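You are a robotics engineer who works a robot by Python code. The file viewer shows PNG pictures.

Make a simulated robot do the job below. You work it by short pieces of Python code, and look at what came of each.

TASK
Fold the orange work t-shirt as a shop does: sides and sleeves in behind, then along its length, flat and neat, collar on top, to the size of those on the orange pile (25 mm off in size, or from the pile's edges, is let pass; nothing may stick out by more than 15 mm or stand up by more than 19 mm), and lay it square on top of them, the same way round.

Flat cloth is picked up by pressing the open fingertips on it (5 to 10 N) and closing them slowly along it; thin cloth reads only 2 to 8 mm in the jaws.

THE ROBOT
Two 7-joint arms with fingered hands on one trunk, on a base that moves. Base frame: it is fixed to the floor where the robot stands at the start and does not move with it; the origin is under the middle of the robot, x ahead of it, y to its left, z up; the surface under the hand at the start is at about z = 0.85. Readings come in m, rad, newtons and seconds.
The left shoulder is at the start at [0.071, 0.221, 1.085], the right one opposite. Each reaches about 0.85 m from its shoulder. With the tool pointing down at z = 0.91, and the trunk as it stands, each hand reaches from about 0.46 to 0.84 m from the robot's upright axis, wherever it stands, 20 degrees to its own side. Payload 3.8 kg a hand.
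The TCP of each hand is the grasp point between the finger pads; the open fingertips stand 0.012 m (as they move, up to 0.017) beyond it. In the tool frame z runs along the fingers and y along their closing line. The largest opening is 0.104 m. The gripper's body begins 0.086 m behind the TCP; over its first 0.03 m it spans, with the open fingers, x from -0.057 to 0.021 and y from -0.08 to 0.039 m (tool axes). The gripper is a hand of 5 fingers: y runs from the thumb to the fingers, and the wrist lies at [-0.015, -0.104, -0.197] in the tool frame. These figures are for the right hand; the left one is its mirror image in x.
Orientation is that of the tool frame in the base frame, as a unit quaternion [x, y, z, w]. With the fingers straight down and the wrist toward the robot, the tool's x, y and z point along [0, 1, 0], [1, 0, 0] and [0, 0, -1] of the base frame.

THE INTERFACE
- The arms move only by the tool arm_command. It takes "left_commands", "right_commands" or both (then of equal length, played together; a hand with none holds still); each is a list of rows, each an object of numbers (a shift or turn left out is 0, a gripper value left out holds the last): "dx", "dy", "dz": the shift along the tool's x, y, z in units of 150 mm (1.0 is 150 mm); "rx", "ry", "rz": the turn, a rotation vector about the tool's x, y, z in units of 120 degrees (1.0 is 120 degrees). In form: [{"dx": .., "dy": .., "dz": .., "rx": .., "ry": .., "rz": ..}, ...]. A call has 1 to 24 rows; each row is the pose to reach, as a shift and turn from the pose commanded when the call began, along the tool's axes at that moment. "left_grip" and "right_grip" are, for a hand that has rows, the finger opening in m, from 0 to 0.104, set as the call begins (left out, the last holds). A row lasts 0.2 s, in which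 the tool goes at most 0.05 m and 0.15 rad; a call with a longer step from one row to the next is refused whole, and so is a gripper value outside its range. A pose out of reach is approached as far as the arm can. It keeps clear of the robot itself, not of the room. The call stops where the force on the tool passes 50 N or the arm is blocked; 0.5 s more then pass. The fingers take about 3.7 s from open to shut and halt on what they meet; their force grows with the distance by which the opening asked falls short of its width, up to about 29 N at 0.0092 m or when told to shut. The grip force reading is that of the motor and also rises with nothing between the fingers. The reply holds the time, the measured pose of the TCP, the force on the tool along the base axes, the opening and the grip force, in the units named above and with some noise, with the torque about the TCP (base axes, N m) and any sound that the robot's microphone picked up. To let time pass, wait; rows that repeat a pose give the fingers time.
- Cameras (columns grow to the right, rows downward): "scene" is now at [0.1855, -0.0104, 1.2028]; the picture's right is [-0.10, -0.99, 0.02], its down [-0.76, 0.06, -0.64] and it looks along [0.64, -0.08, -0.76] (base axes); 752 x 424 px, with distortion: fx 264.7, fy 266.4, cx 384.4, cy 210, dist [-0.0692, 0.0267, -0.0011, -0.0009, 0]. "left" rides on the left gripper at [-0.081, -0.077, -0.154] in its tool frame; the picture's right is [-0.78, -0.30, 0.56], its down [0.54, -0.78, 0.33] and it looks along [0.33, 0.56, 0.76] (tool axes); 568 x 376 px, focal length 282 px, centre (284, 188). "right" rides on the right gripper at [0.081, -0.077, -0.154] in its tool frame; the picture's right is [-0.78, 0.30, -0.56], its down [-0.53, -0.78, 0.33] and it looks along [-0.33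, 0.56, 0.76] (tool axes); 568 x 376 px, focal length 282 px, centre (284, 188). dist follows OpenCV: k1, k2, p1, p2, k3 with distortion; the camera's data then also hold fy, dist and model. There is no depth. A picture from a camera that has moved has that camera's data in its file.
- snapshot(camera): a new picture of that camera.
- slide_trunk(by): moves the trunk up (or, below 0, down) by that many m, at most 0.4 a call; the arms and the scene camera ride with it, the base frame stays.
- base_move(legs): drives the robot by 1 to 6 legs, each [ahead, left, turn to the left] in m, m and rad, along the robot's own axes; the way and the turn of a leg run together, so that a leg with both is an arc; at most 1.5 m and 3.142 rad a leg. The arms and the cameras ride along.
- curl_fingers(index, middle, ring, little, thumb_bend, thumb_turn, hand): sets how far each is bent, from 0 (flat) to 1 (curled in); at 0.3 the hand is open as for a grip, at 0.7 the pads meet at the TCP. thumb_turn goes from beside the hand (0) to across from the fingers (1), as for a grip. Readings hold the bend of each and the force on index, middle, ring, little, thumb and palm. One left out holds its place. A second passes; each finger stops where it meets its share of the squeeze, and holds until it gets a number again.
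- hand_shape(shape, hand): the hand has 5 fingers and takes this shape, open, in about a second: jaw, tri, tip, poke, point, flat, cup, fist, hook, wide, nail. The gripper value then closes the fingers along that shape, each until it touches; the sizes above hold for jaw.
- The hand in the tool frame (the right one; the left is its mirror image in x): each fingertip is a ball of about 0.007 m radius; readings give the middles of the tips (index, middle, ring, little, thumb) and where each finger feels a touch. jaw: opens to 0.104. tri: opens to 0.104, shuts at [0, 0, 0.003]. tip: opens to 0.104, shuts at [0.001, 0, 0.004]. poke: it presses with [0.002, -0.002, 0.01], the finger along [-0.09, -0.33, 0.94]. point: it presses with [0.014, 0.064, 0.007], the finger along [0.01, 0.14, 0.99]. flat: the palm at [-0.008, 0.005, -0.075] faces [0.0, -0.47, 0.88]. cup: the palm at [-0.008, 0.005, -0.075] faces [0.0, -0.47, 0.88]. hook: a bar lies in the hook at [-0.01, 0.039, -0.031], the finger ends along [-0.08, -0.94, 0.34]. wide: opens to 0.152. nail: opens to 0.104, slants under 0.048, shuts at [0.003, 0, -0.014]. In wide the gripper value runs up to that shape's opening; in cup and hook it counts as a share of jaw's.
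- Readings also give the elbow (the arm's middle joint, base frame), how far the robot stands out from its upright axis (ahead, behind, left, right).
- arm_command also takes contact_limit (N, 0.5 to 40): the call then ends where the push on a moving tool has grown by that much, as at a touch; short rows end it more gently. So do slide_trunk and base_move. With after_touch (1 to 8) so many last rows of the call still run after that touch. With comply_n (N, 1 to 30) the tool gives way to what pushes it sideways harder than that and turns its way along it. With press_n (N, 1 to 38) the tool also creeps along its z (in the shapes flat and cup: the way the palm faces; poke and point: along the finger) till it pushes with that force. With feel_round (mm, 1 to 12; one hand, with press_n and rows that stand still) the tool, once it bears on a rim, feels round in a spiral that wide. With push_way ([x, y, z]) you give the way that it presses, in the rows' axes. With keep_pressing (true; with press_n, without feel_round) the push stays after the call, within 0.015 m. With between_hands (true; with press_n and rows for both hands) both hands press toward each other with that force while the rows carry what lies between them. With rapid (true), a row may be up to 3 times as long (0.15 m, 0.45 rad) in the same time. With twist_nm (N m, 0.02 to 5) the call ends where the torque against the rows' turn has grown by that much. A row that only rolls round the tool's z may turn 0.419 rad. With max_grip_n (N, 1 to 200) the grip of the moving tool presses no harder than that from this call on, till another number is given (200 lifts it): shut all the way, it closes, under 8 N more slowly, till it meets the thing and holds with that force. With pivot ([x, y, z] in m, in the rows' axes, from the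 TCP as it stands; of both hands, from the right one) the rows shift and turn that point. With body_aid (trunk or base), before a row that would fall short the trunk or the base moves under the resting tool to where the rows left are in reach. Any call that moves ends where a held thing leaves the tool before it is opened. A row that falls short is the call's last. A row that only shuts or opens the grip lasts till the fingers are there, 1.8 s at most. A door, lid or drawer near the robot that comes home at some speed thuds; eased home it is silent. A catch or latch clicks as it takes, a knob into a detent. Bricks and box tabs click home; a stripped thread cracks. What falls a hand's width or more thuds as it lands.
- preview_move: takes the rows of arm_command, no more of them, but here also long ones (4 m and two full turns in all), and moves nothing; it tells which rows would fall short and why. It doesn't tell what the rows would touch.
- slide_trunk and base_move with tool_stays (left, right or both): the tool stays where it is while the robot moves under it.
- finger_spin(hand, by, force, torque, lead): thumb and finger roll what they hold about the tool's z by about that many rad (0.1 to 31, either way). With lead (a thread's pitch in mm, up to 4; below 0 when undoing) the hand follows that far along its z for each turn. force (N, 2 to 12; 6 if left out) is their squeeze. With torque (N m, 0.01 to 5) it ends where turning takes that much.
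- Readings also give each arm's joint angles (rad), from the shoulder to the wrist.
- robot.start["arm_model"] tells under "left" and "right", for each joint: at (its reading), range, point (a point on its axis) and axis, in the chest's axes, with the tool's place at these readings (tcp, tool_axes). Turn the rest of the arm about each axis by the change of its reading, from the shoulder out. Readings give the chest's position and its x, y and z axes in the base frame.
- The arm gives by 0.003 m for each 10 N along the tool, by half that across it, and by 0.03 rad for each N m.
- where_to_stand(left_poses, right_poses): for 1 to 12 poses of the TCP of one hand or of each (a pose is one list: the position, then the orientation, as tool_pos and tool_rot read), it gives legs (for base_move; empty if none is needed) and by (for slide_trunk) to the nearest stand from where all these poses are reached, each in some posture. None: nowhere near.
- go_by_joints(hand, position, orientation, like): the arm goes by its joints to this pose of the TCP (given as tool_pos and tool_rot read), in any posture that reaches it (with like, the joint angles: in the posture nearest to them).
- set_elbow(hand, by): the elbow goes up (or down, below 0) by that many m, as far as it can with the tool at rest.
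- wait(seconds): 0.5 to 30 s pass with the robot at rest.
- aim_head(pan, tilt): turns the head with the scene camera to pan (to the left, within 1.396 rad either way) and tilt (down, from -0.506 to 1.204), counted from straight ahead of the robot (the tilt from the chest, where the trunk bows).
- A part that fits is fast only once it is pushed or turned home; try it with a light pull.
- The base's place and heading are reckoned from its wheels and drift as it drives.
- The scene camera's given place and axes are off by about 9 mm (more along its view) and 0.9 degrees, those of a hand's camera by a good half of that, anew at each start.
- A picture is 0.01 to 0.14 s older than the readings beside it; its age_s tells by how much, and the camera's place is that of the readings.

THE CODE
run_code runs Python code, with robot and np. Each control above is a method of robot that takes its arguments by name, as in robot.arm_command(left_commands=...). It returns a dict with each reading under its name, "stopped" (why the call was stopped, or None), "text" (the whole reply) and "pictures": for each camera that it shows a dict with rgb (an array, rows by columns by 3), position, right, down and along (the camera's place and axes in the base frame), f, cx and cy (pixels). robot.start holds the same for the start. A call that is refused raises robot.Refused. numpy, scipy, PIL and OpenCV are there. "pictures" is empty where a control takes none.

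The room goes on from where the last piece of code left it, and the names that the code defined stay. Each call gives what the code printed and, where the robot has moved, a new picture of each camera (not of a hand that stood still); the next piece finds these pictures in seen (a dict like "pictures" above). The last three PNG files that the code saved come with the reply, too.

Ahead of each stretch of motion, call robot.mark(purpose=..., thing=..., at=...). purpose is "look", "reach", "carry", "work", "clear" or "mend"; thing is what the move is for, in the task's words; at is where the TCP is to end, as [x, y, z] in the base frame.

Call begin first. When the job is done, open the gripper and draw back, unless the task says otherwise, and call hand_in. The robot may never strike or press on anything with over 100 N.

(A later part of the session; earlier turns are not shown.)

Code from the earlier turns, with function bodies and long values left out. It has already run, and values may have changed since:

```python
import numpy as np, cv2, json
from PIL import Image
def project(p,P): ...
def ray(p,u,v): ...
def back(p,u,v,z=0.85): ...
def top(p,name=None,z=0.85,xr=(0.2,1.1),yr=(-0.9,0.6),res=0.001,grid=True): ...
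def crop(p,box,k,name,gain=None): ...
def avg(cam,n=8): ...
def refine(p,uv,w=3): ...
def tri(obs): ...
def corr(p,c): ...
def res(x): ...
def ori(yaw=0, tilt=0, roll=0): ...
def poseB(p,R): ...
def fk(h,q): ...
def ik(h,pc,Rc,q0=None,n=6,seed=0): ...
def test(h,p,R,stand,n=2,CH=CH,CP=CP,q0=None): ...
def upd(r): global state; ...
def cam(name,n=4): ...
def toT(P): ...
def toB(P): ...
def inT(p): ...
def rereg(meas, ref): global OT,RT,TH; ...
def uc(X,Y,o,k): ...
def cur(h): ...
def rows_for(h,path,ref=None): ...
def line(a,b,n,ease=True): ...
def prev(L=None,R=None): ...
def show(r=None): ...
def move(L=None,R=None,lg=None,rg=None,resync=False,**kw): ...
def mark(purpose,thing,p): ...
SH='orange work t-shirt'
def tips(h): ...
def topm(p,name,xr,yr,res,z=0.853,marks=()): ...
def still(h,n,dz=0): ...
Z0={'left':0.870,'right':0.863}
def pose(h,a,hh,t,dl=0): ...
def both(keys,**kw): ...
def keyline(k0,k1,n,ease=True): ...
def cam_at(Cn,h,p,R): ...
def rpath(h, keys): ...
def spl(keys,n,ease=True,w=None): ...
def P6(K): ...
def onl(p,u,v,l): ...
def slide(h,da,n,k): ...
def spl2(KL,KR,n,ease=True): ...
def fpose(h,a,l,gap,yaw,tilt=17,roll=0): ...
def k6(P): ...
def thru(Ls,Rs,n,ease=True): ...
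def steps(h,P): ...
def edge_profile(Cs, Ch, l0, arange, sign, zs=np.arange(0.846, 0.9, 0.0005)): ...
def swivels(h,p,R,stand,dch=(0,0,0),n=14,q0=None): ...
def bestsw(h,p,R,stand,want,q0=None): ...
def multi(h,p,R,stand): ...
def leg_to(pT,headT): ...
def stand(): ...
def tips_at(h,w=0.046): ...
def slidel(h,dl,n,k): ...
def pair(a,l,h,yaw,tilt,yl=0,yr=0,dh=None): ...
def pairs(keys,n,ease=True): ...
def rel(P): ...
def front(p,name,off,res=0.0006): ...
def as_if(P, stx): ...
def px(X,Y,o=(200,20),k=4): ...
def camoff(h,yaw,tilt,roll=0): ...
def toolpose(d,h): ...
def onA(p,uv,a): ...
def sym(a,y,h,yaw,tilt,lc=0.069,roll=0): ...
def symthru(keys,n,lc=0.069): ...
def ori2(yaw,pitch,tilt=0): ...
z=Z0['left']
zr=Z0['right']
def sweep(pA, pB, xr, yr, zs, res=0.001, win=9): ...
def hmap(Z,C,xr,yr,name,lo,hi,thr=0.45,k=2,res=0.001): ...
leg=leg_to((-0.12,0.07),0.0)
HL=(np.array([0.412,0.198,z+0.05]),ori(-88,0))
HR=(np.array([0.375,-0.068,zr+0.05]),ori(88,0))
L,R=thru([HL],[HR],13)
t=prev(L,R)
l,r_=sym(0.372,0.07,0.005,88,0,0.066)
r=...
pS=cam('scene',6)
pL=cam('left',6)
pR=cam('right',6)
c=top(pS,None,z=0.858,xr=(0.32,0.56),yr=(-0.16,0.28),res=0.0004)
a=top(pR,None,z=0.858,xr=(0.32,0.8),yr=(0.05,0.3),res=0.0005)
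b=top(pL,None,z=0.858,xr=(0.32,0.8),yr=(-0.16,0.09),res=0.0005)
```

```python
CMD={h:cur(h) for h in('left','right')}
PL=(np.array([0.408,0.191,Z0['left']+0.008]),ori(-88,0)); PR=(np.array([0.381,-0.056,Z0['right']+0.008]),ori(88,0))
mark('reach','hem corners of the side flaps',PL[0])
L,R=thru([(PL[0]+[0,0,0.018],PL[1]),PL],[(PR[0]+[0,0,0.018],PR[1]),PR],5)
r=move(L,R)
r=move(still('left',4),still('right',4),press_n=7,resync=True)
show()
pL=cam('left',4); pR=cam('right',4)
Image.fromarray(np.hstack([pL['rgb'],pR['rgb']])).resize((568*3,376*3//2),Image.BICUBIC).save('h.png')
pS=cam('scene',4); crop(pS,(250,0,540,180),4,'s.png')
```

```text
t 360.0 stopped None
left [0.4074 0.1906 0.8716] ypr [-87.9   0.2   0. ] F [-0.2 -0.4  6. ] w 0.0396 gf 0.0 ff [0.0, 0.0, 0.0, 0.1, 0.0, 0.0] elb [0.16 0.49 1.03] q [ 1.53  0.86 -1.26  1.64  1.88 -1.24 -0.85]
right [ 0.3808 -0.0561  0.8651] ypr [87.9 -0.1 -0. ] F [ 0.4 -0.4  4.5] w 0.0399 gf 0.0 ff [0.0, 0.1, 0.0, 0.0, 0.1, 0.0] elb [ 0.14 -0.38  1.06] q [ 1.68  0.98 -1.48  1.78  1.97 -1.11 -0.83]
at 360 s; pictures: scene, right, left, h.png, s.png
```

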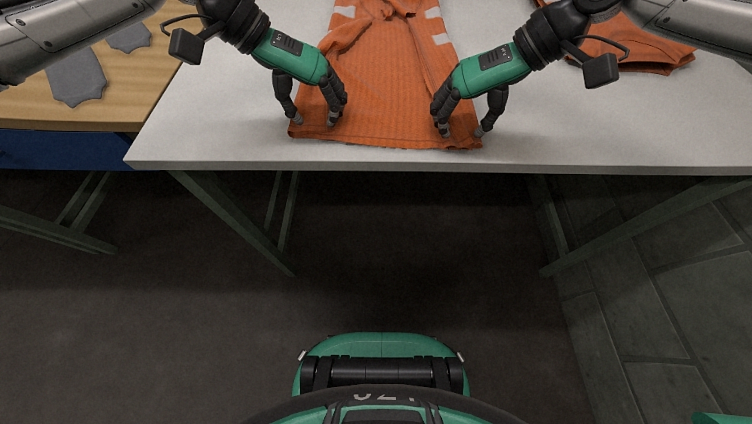

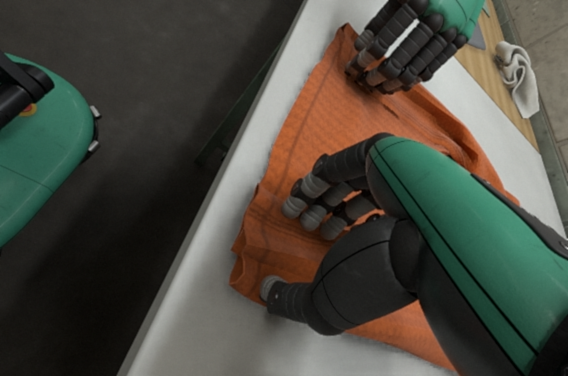

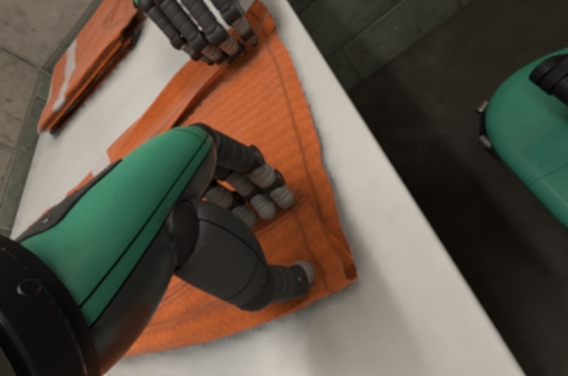

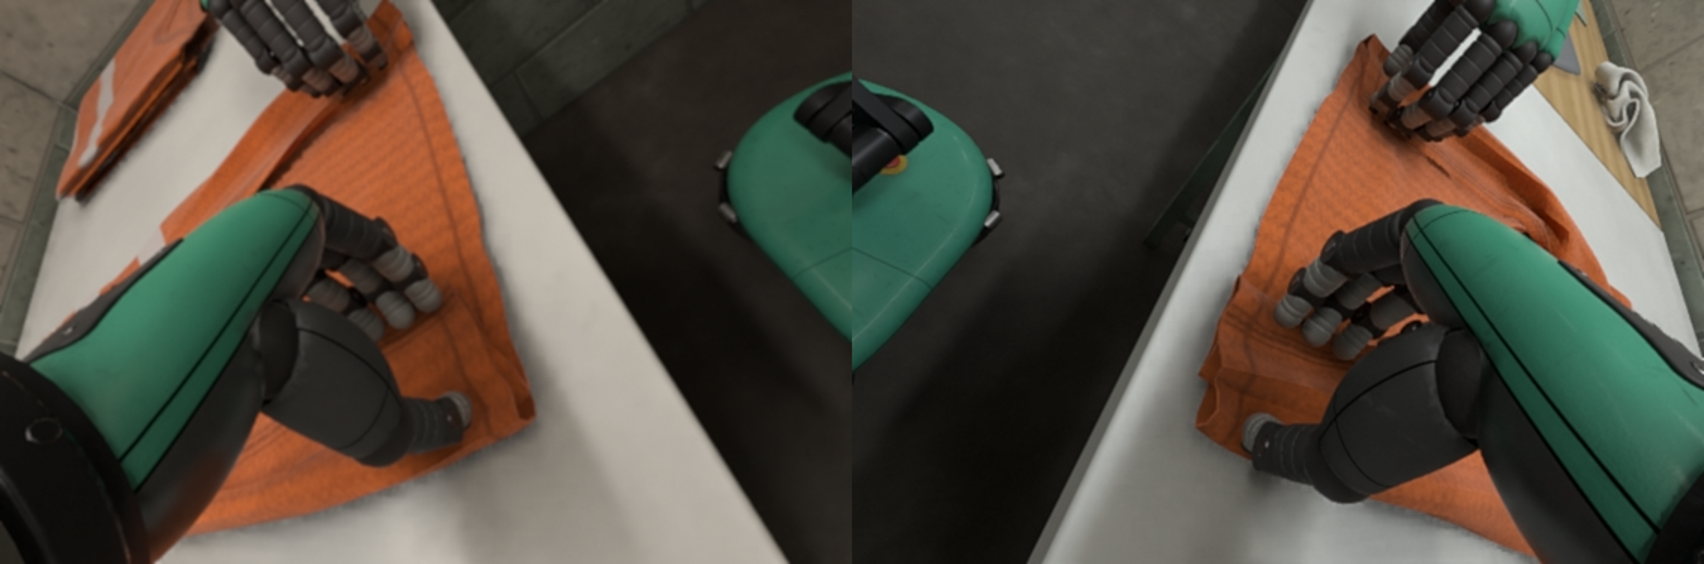

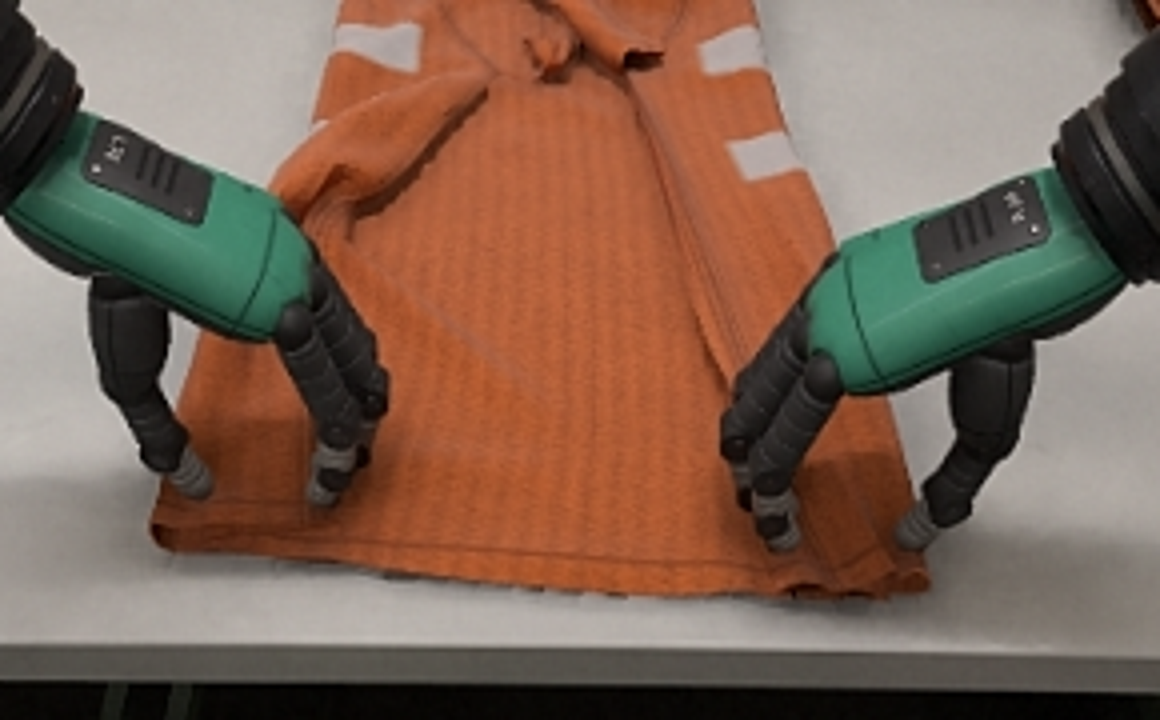

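```python
mark('work','hem corners of the side flaps',CMD['left'][0]+[0,0.02,0])
f=[min(1,(i+1)/7) for i in range(10)]
L=[(CMD['left'][0]+[0,0.020*s,0],CMD['left'][1]) for s in f]; R=[(CMD['right'][0]-[0,0.020*s,0],CMD['right'][1]) for s in f]
r=move(L,R,lg=0,rg=0,press_n=7,resync=True)
show()
pL=cam('left',4); pR=cam('right',4)
Image.fromarray(np.hstack([pL['rgb'],pR['rgb']])).resize((568*3,376*3//2),Image.BICUBIC).save('h.png')
pS=cam('scene',4); crop(pS,(250,0,540,180),4,'s.png')
```

```text
t 362.6 stopped None
left [0.4069 0.2102 0.8717] ypr [-87.9   0.2   0.2] F [ 0.1 -1.7  6.3] w 0.0009 gf 29.0 ff [0.1, 0.0, 0.0, 0.0, 0.0, 0.0] elb [0.15 0.5  1.03] q [ 1.52  0.9  -1.25  1.64  1.9  -1.26 -0.89]
right [ 0.3811 -0.0754  0.866 ] ypr [87.9 -0.1 -0.1] F [0.2 1.5 6.3] w 0.0018 gf 29.3 ff [0.0, 0.1, 0.1, 0.0, 0.0, 0.0] elb [ 0.14 -0.38  1.06] q [ 1.66  1.02 -1.47  1.78  1.99 -1.14 -0.88]
at 363 s; pictures: scene, right, left, h.png, s.png
```

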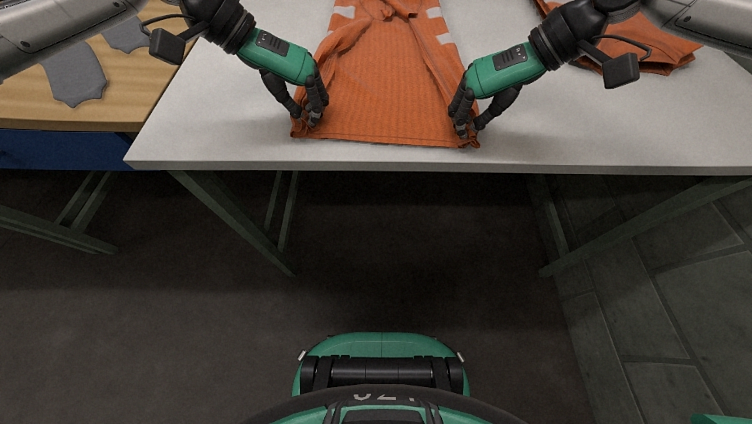

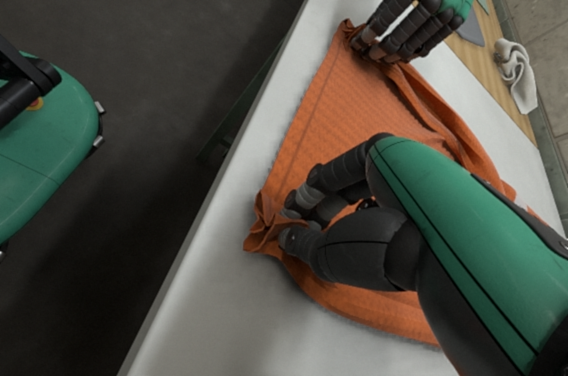

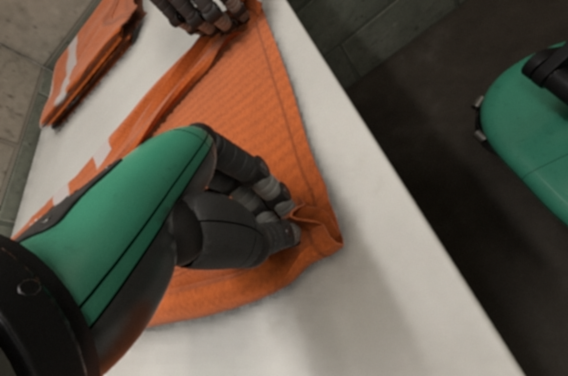

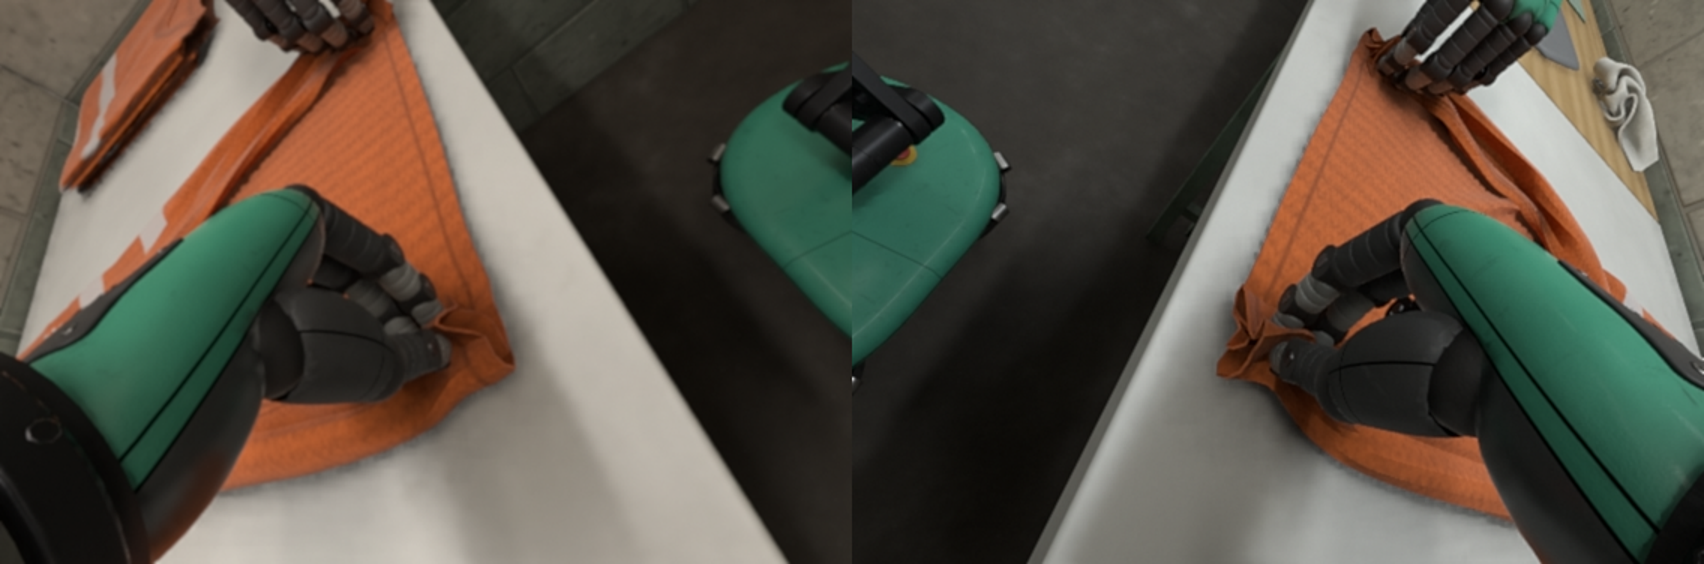

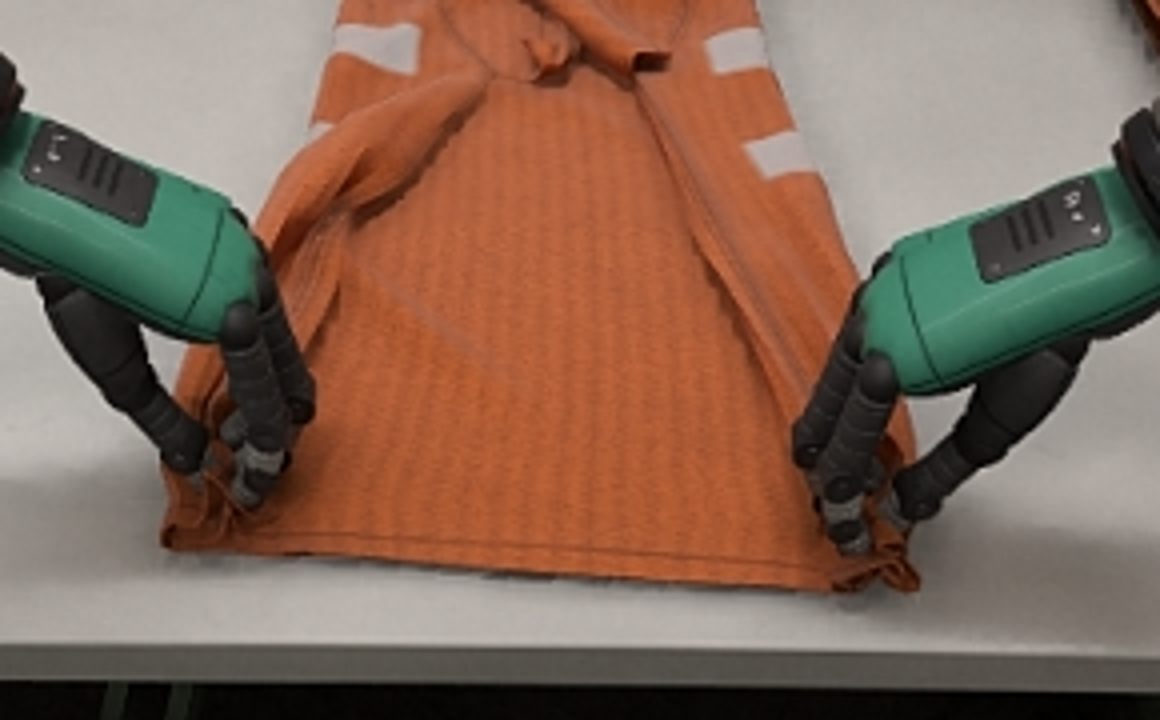

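```python
mark('work','side flaps at the hem',[0.375,0.15,0.878])
PL=(np.array([0.400,0.186,Z0['left']+0.028]),ori(-88,0)); PR=(np.array([0.381,-0.053,Z0['right']+0.028]),ori(88,0))
L,R=thru([(CMD['left'][0]+[0,-0.005,0.014],PL[1]),PL],[(CMD['right'][0]+[0,0.005,0.014],PR[1]),PR],5)
r=move(L,R)
show()
pL=cam('left',4); pR=cam('right',4)
Image.fromarray(np.hstack([pL['rgb'],pR['rgb']])).resize((568*3,376*3//2),Image.BICUBIC).save('h.png')
pS=cam('scene',4); crop(pS,(250,0,540,180),4,'s.png')
```

```text
t 364.2 stopped None
left [0.4013 0.1863 0.8935] ypr [-87.9  -0.1  -0.2] F [ 0.2 -0.2 -0.1] w 0.0 gf 29.4 ff [0.0, 0.0, 0.0, 0.0, 0.0, 0.0] elb [0.16 0.49 1.04] q [ 1.55  0.86 -1.23  1.67  1.88 -1.28 -0.8 ]
right [ 0.3815 -0.0538  0.8871] ypr [88.   0.1  0.2] F [ 0.7 -0.2  0.3] w 0.0018 gf 28.5 ff [0.0, 0.0, 0.1, 0.1, 0.1, 0.0] elb [ 0.15 -0.38  1.07] q [ 1.7   0.97 -1.44  1.78  1.98 -1.16 -0.81]
at 364 s; pictures: scene, right, left, h.png, s.png
```

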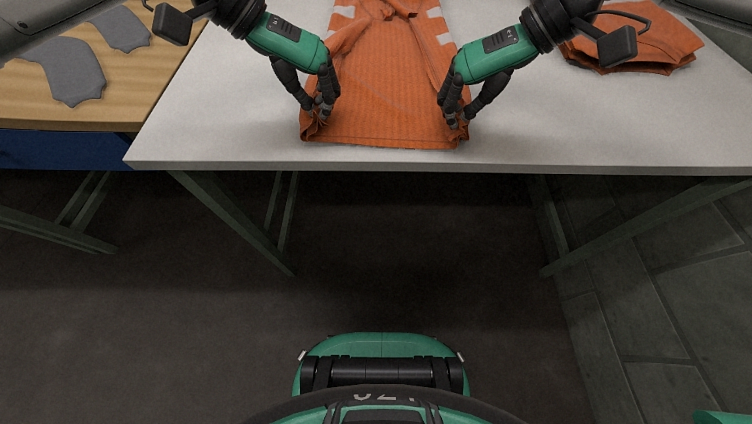

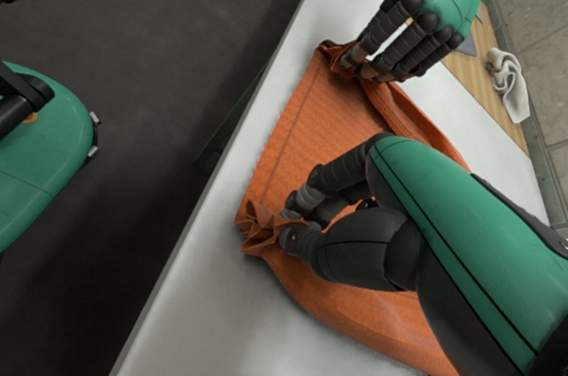

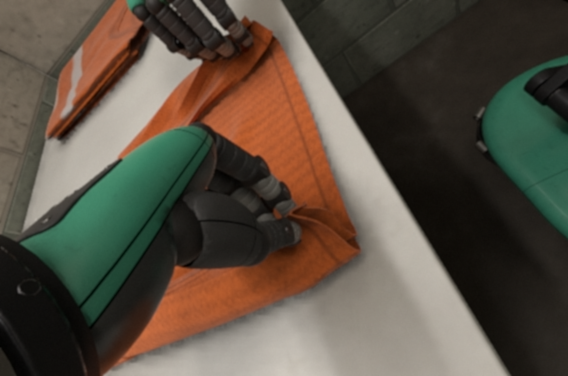

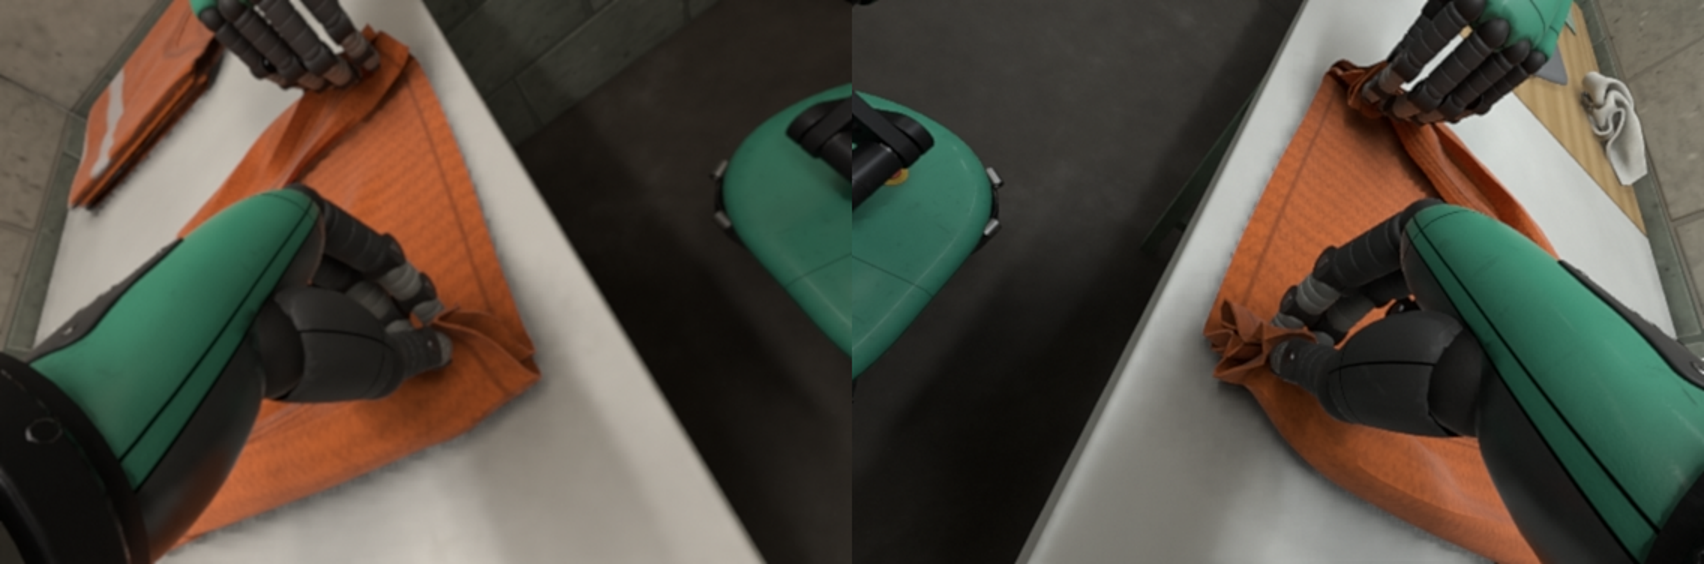

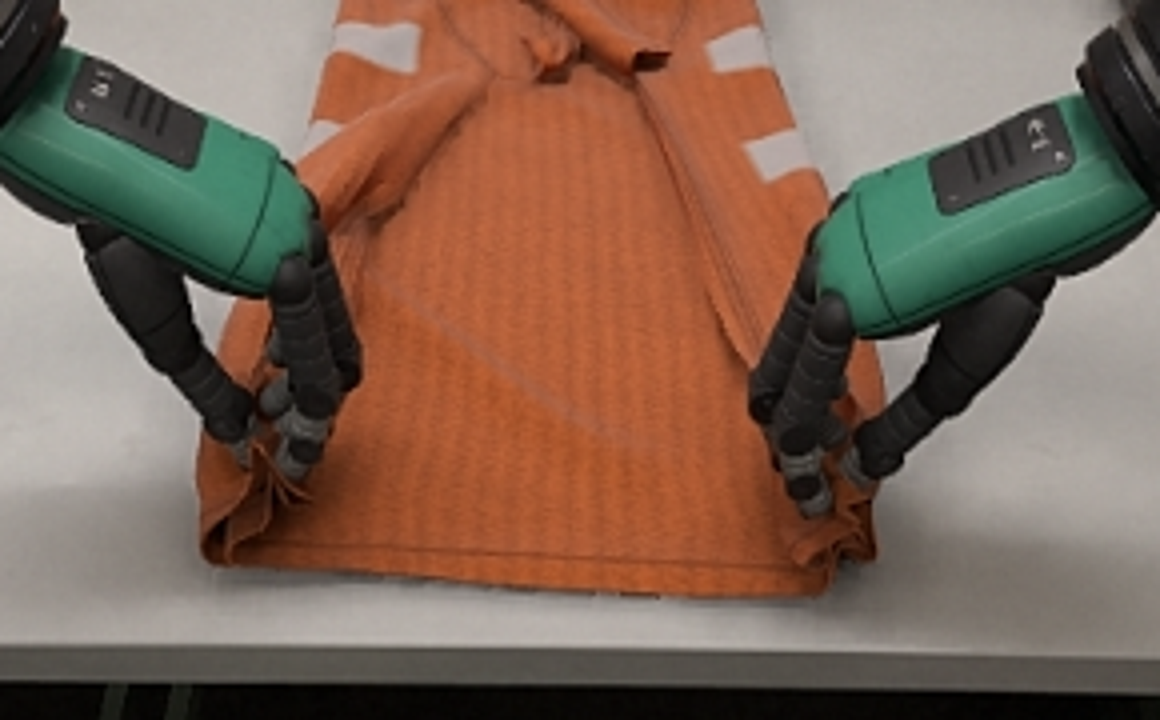

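```python
pS=cam('scene',8)
crop(pS,(290,90,350,150),10,'a.png',gain=1.5); crop(pS,(425,95,485,155),10,'b.png',gain=1.5)
crop(pL,(260,170,380,290),5,'c.png',gain=1.5); crop(pR,(210,170,330,290),5,'d.png',gain=1.5)
I=[np.array(Image.open(n)) for n in('a.png','b.png','c.png','d.png')]
Image.fromarray(np.vstack([np.hstack(I[:2]),np.hstack(I[2:])])).save('h.png')
top(pS,'s.png',z=0.857,xr=(0.3,0.86),yr=(-0.2,0.32),res=0.0006)
import os
for n in 'abcd': os.remove(n+'.png')
```

```text
at 364 s; pictures: h.png, s.png
```

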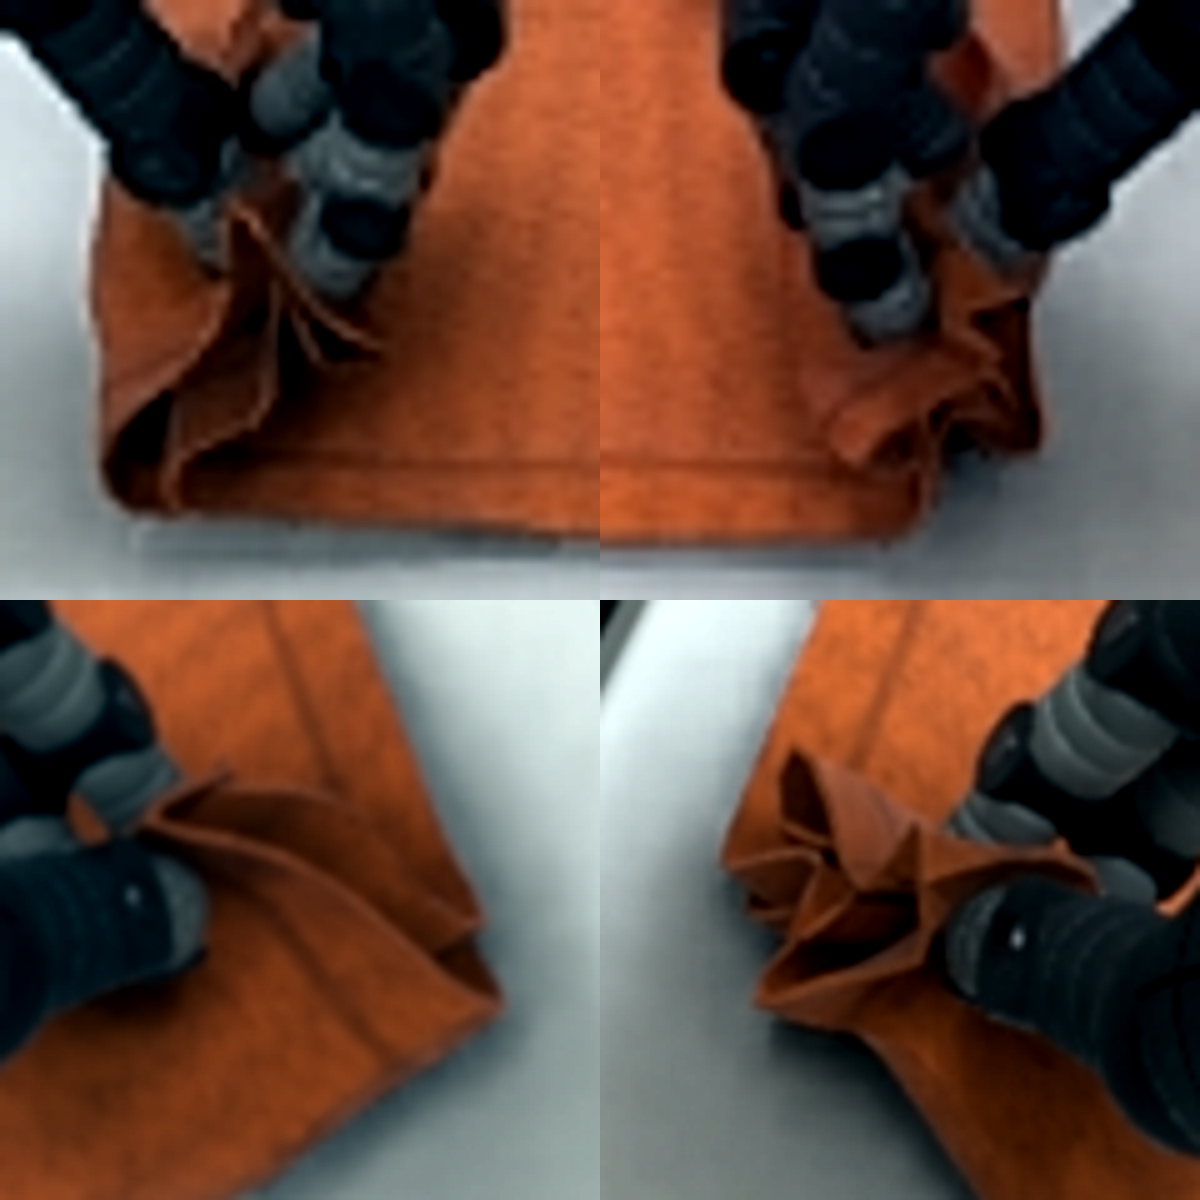

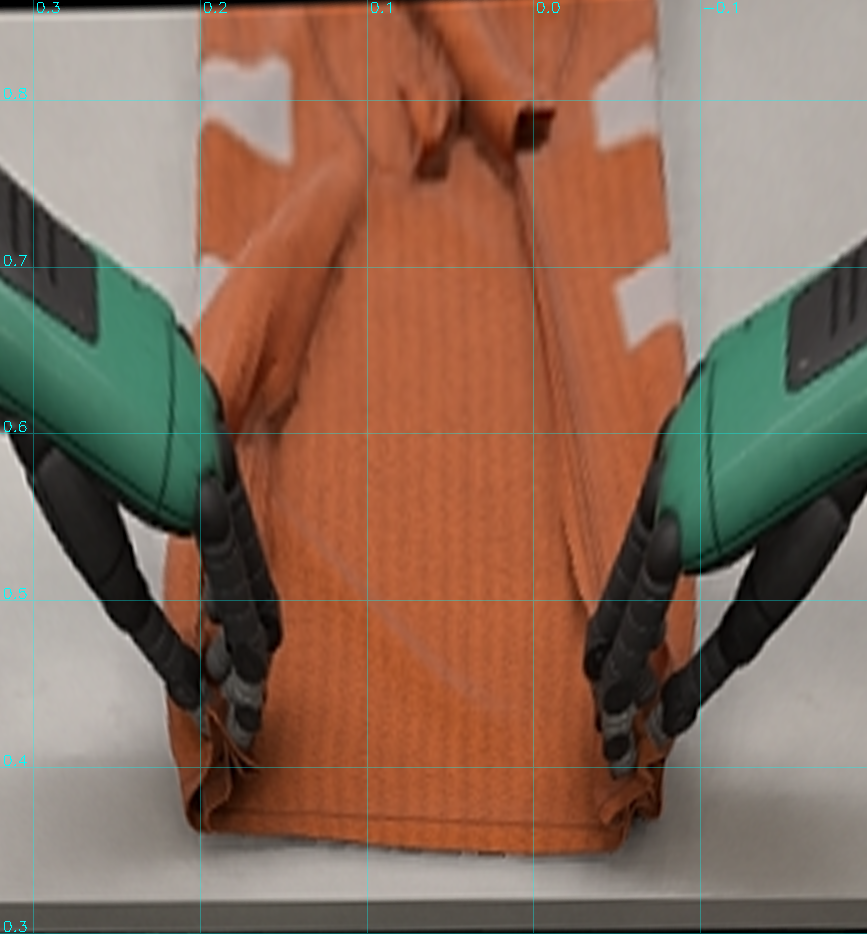

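```python
PL=(np.array([0.376,0.152,Z0['left']+0.014]),ori(-88,0)); PR=(np.array([0.371,-0.024,Z0['right']+0.014]),ori(88,0))
L,R=thru([(np.array([0.386,0.168,Z0['left']+0.026]),PL[1]),PL],[(np.array([0.375,-0.038,Z0['right']+0.026]),PR[1]),PR],6)
print(prev(L,R)[:200])
r=move(L,R)
show()
pL=cam('left',4); pR=cam('right',4)
Image.fromarray(np.hstack([pL['rgb'],pR['rgb']])).resize((568*3,376*3//2),Image.BICUBIC).save('h.png')
pS=cam('scene',6); crop(pS,(250,0,540,180),4,'c.png')
top(pS,'s.png',z=0.857,xr=(0.3,0.86),yr=(-0.2,0.32),res=0.0006)
```

```text
every row is in reach
left fingertips at the last pose, as now bent (base frame): [[0.396, -0.002, 0.879], [0.414, -0.004, 0.878], [0.429, -0.005, 0.883], [0.444, -0.012, 0.895], [0.405, 0.01, 0.881]]
t 366.1 stopped None
left [0.3755 0.1526 0.8837] ypr [-87.9  -0.1  -0.4] F [ 0.2 -0.3 -0.3] w 0.0 gf 29.1 ff [0.1, 0.1, 0.1, 0.0, 0.0, 0.0] elb [0.16 0.49 1.03] q [ 1.53  0.85 -1.25  1.79  1.82 -1.22 -0.68]
right [ 0.3703 -0.0239  0.8772] ypr [88.   0.1  0.2] F [1.  0.1 1. ] w 0.0018 gf 29.1 ff [0.0, 0.1, 0.0, 0.1, 0.0, 0.0] elb [ 0.16 -0.37  1.06] q [ 1.68  0.93 -1.45  1.83  1.92 -1.11 -0.72]
at 366 s; pictures: scene, right, left, h.png, c.png, s.png
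```

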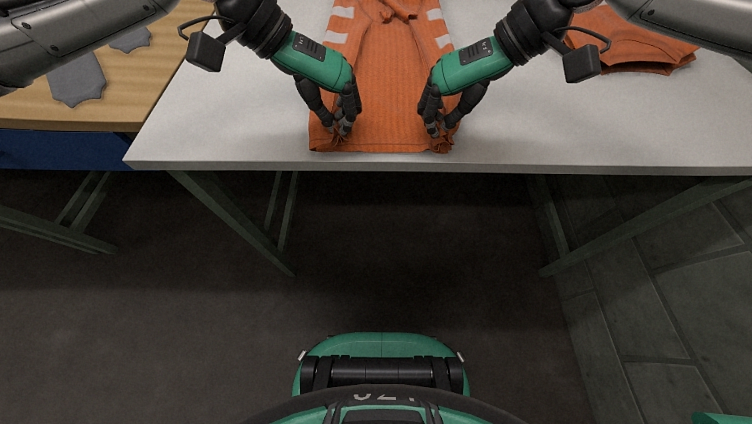

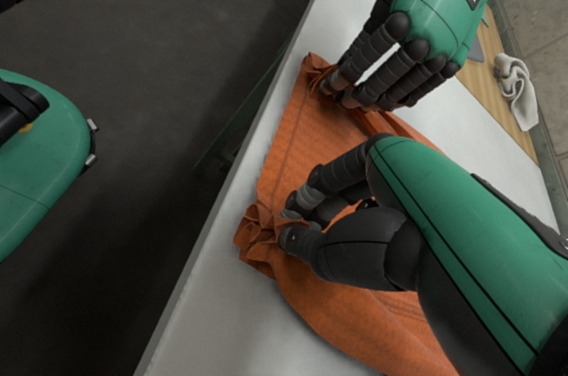

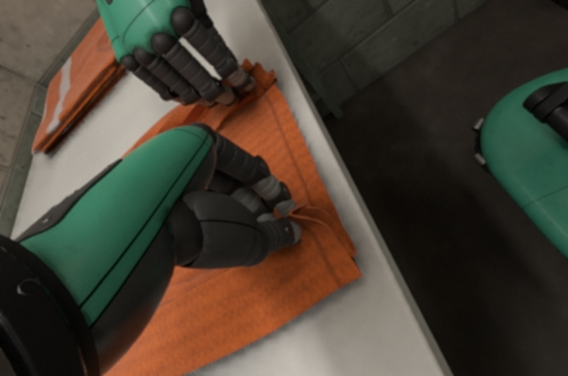

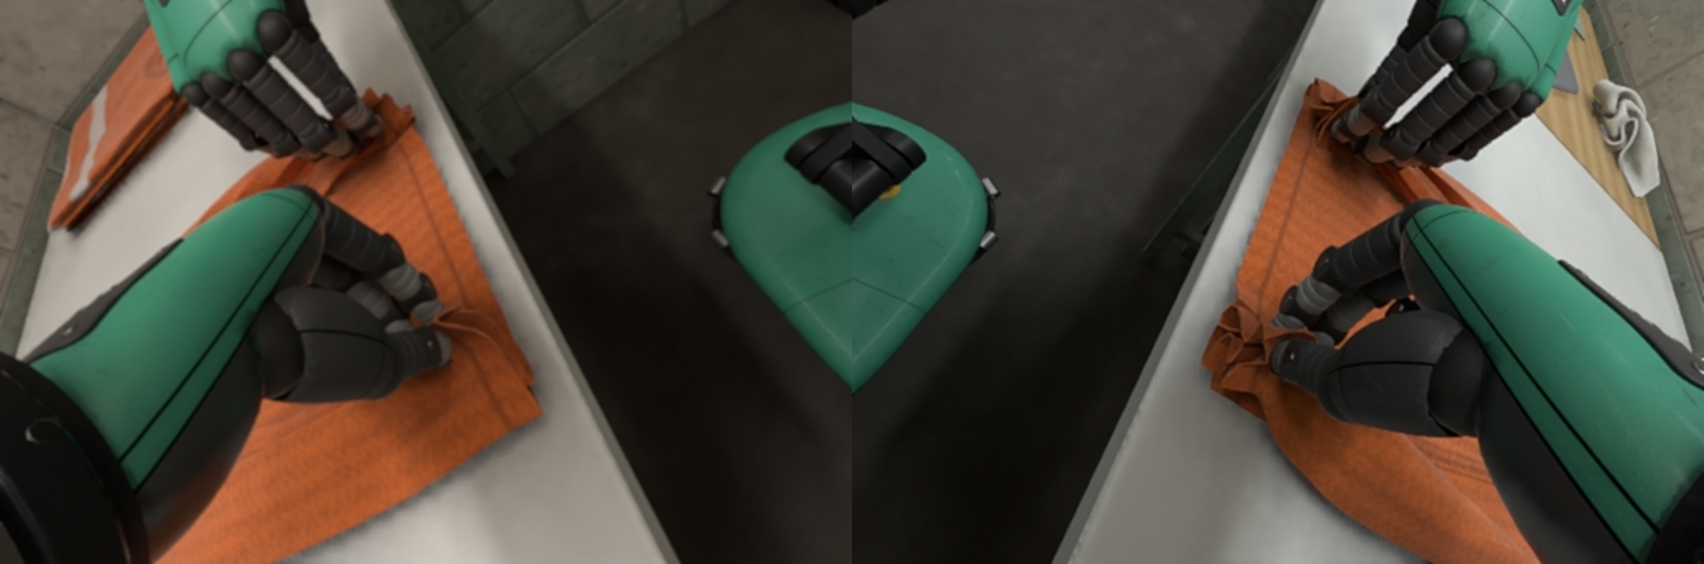

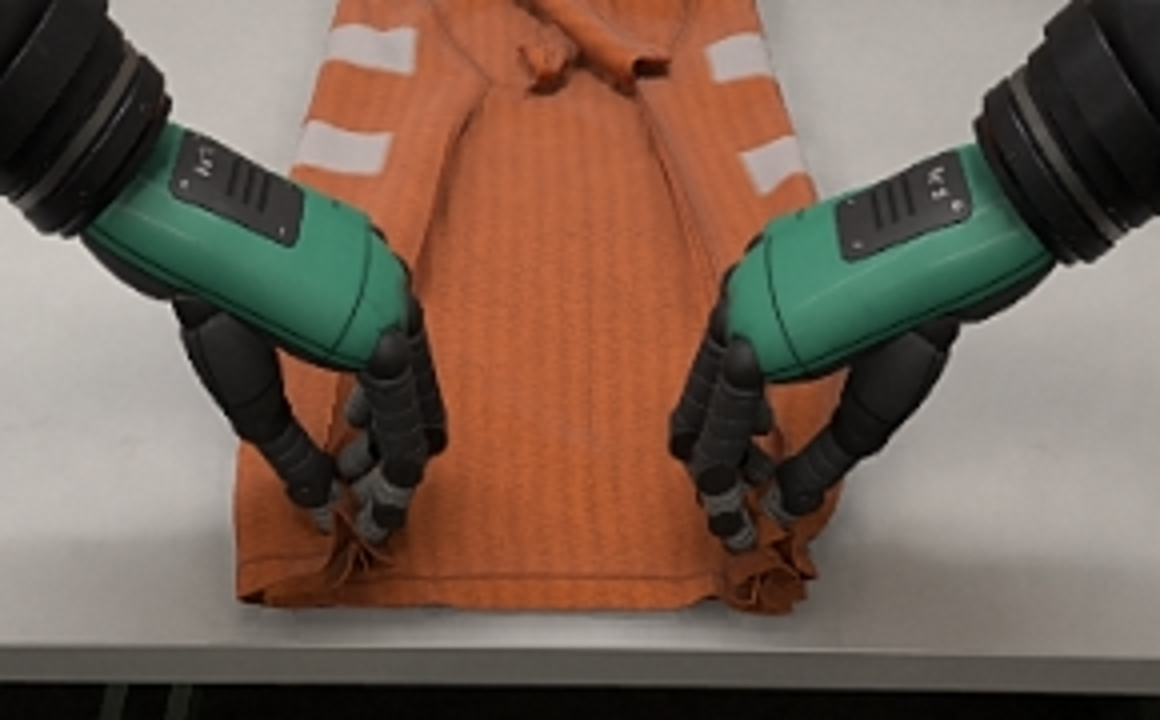

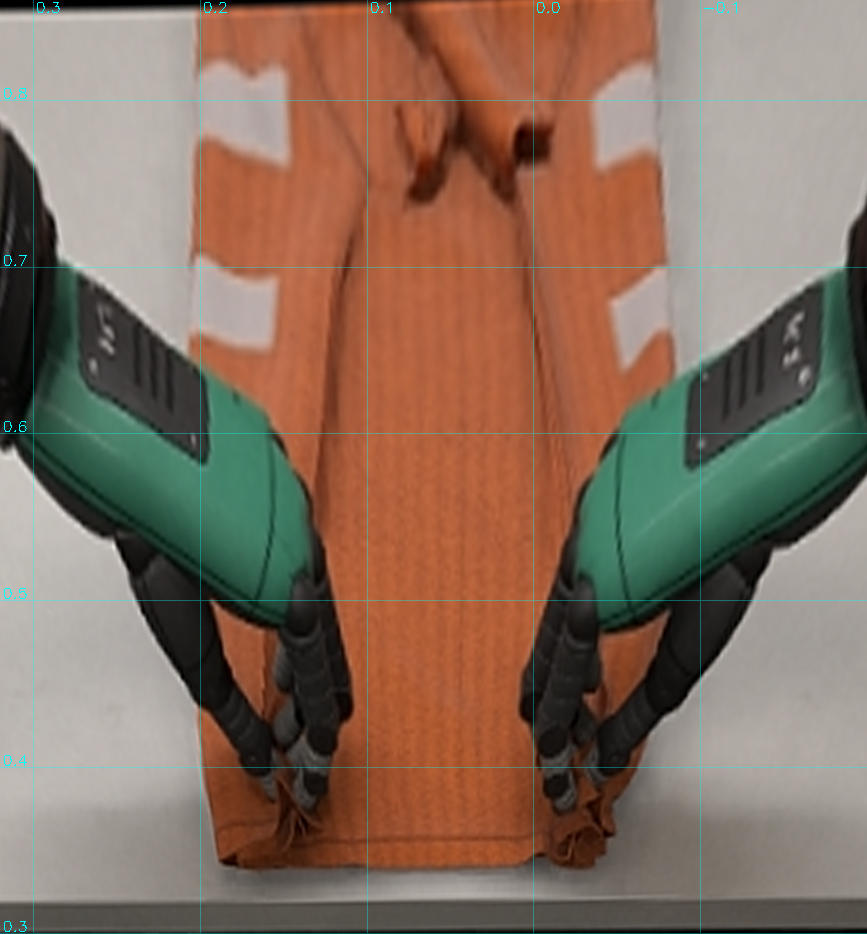

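```python
pS=cam('scene',10); pL=cam('left',10); pR=cam('right',10)
def cr(p,box,k,g=1.6):
    a=p['rgb'][box[1]:box[3],box[0]:box[2]].astype(float)
    a=255*(a/255)**(1/g)
    return np.array(Image.fromarray(a.astype('u1')).resize((a.shape[1]*k,a.shape[0]*k),Image.LANCZOS))
A=cr(pS,(410,105,470,165),10); B=cr(pR,(220,185,320,285),6); C=cr(pL,(190,40,290,140),6); D=cr(pS,(300,105,360,165),10)
Image.fromarray(np.vstack([np.hstack([D,A]),np.hstack([C,B])])).save('h.png')
a=top(pL,None,z=0.857,xr=(0.32,0.72),yr=(0.05,0.3),res=0.0005)
b=top(pR,None,z=0.857,xr=(0.32,0.72),yr=(-0.16,0.09),res=0.0005)
Image.fromarray(np.hstack([a,b])).save('s.png')
```

```text
at 366 s; pictures: h.png, s.png
```

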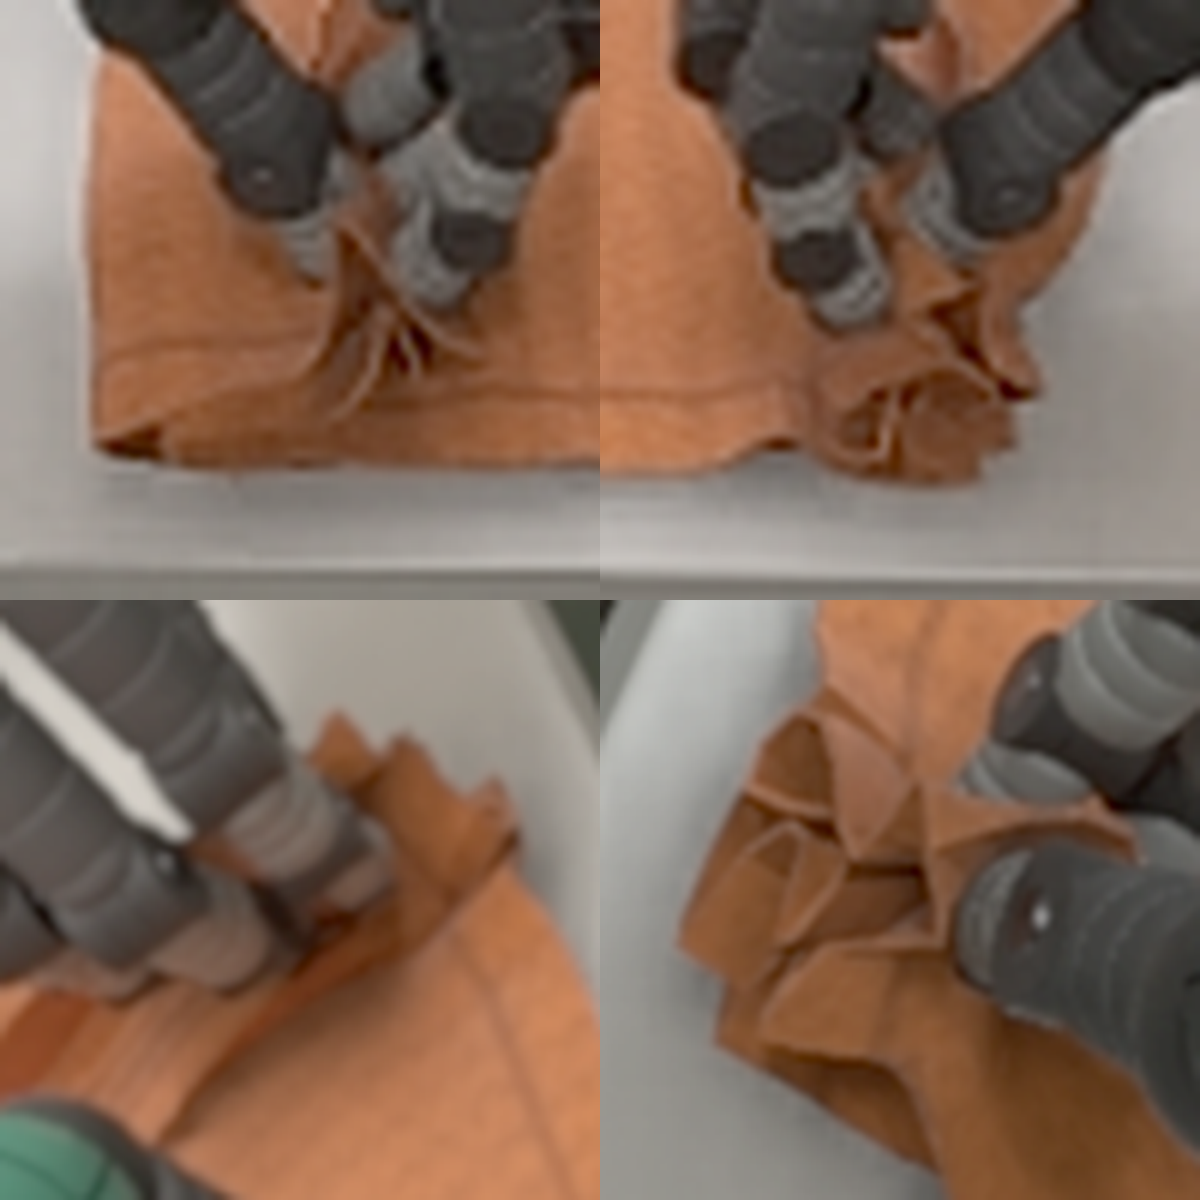

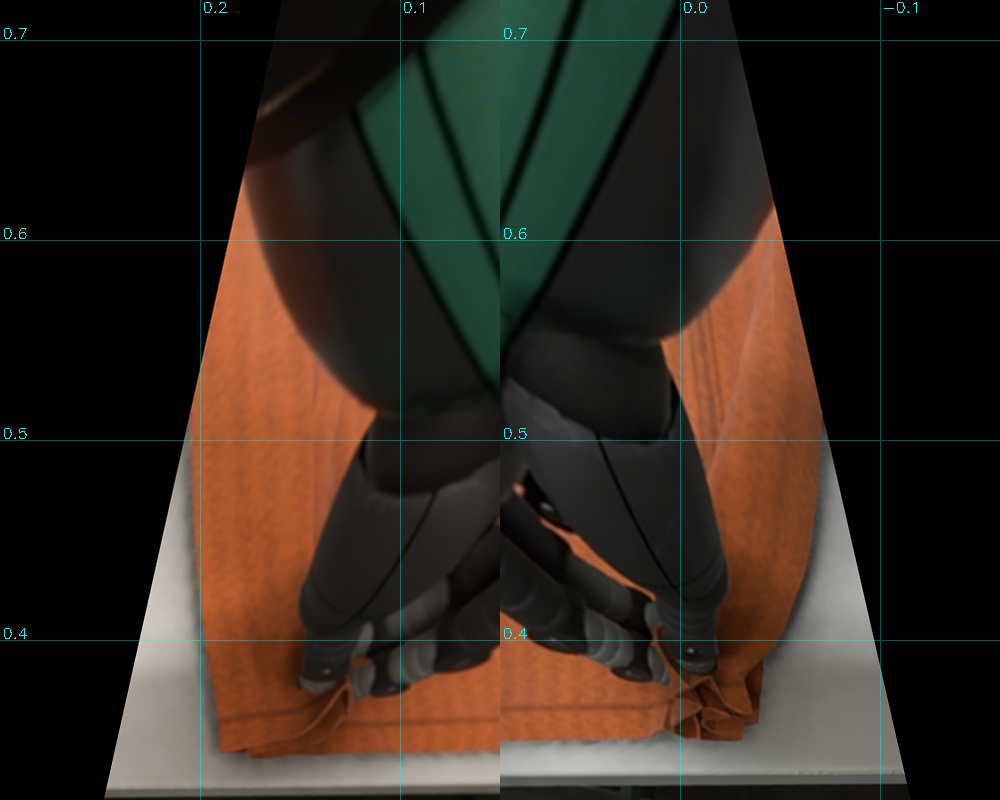

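```python
mark('work','side flaps at the hem',[0.372,-0.042,0.866])
L=[(np.array([0.376,0.153,Z0['left']+h]),ori(-88,0)) for h in(0.009,0.005)]
R=[(np.array([0.372,-0.025,Z0['right']+h]),ori(88,0)) for h in(0.009,0.005)]
r=move(L,R)
f=[0,0,0,0.15,0.4,0.7,0.92,1]
L=[(CMD['left'][0]+[0,0.002*s,0],CMD['left'][1]) for s in f]; R=[(CMD['right'][0]+[0.002*s,-0.019*s,0],CMD['right'][1]) for s in f]
r=move(L,R,press_n=4,resync=True); show()
pS=cam('scene',6); crop(pS,(250,0,540,180),4,'c.png')
pL=cam('left',4); pR=cam('right',4)
Image.fromarray(np.hstack([pL['rgb'],pR['rgb']])).resize((568*3,376*3//2),Image.BICUBIC).save('h.png')
```

```text
t 368.9 stopped None
left [0.3754 0.1548 0.8719] ypr [-87.9   0.1  -0.1] F [ 0.5 -1.3  3.7] w 0.0 gf 28.9 ff [0.1, 0.0, 0.0, 0.0, 0.0, 0.0] elb [0.16 0.49 1.03] q [ 1.5   0.86 -1.25  1.79  1.81 -1.2  -0.7 ]
right [ 0.3727 -0.0432  0.8696] ypr [87.9 -0.1  0.1] F [0.2 1.1 3.7] w 0.0018 gf 28.6 ff [0.0, 0.1, 0.1, 0.0, 0.0, 0.0] elb [ 0.15 -0.37  1.06] q [ 1.65  0.96 -1.44  1.82  1.94 -1.12 -0.78]
at 369 s; pictures: scene, right, left, c.png, h.png
```

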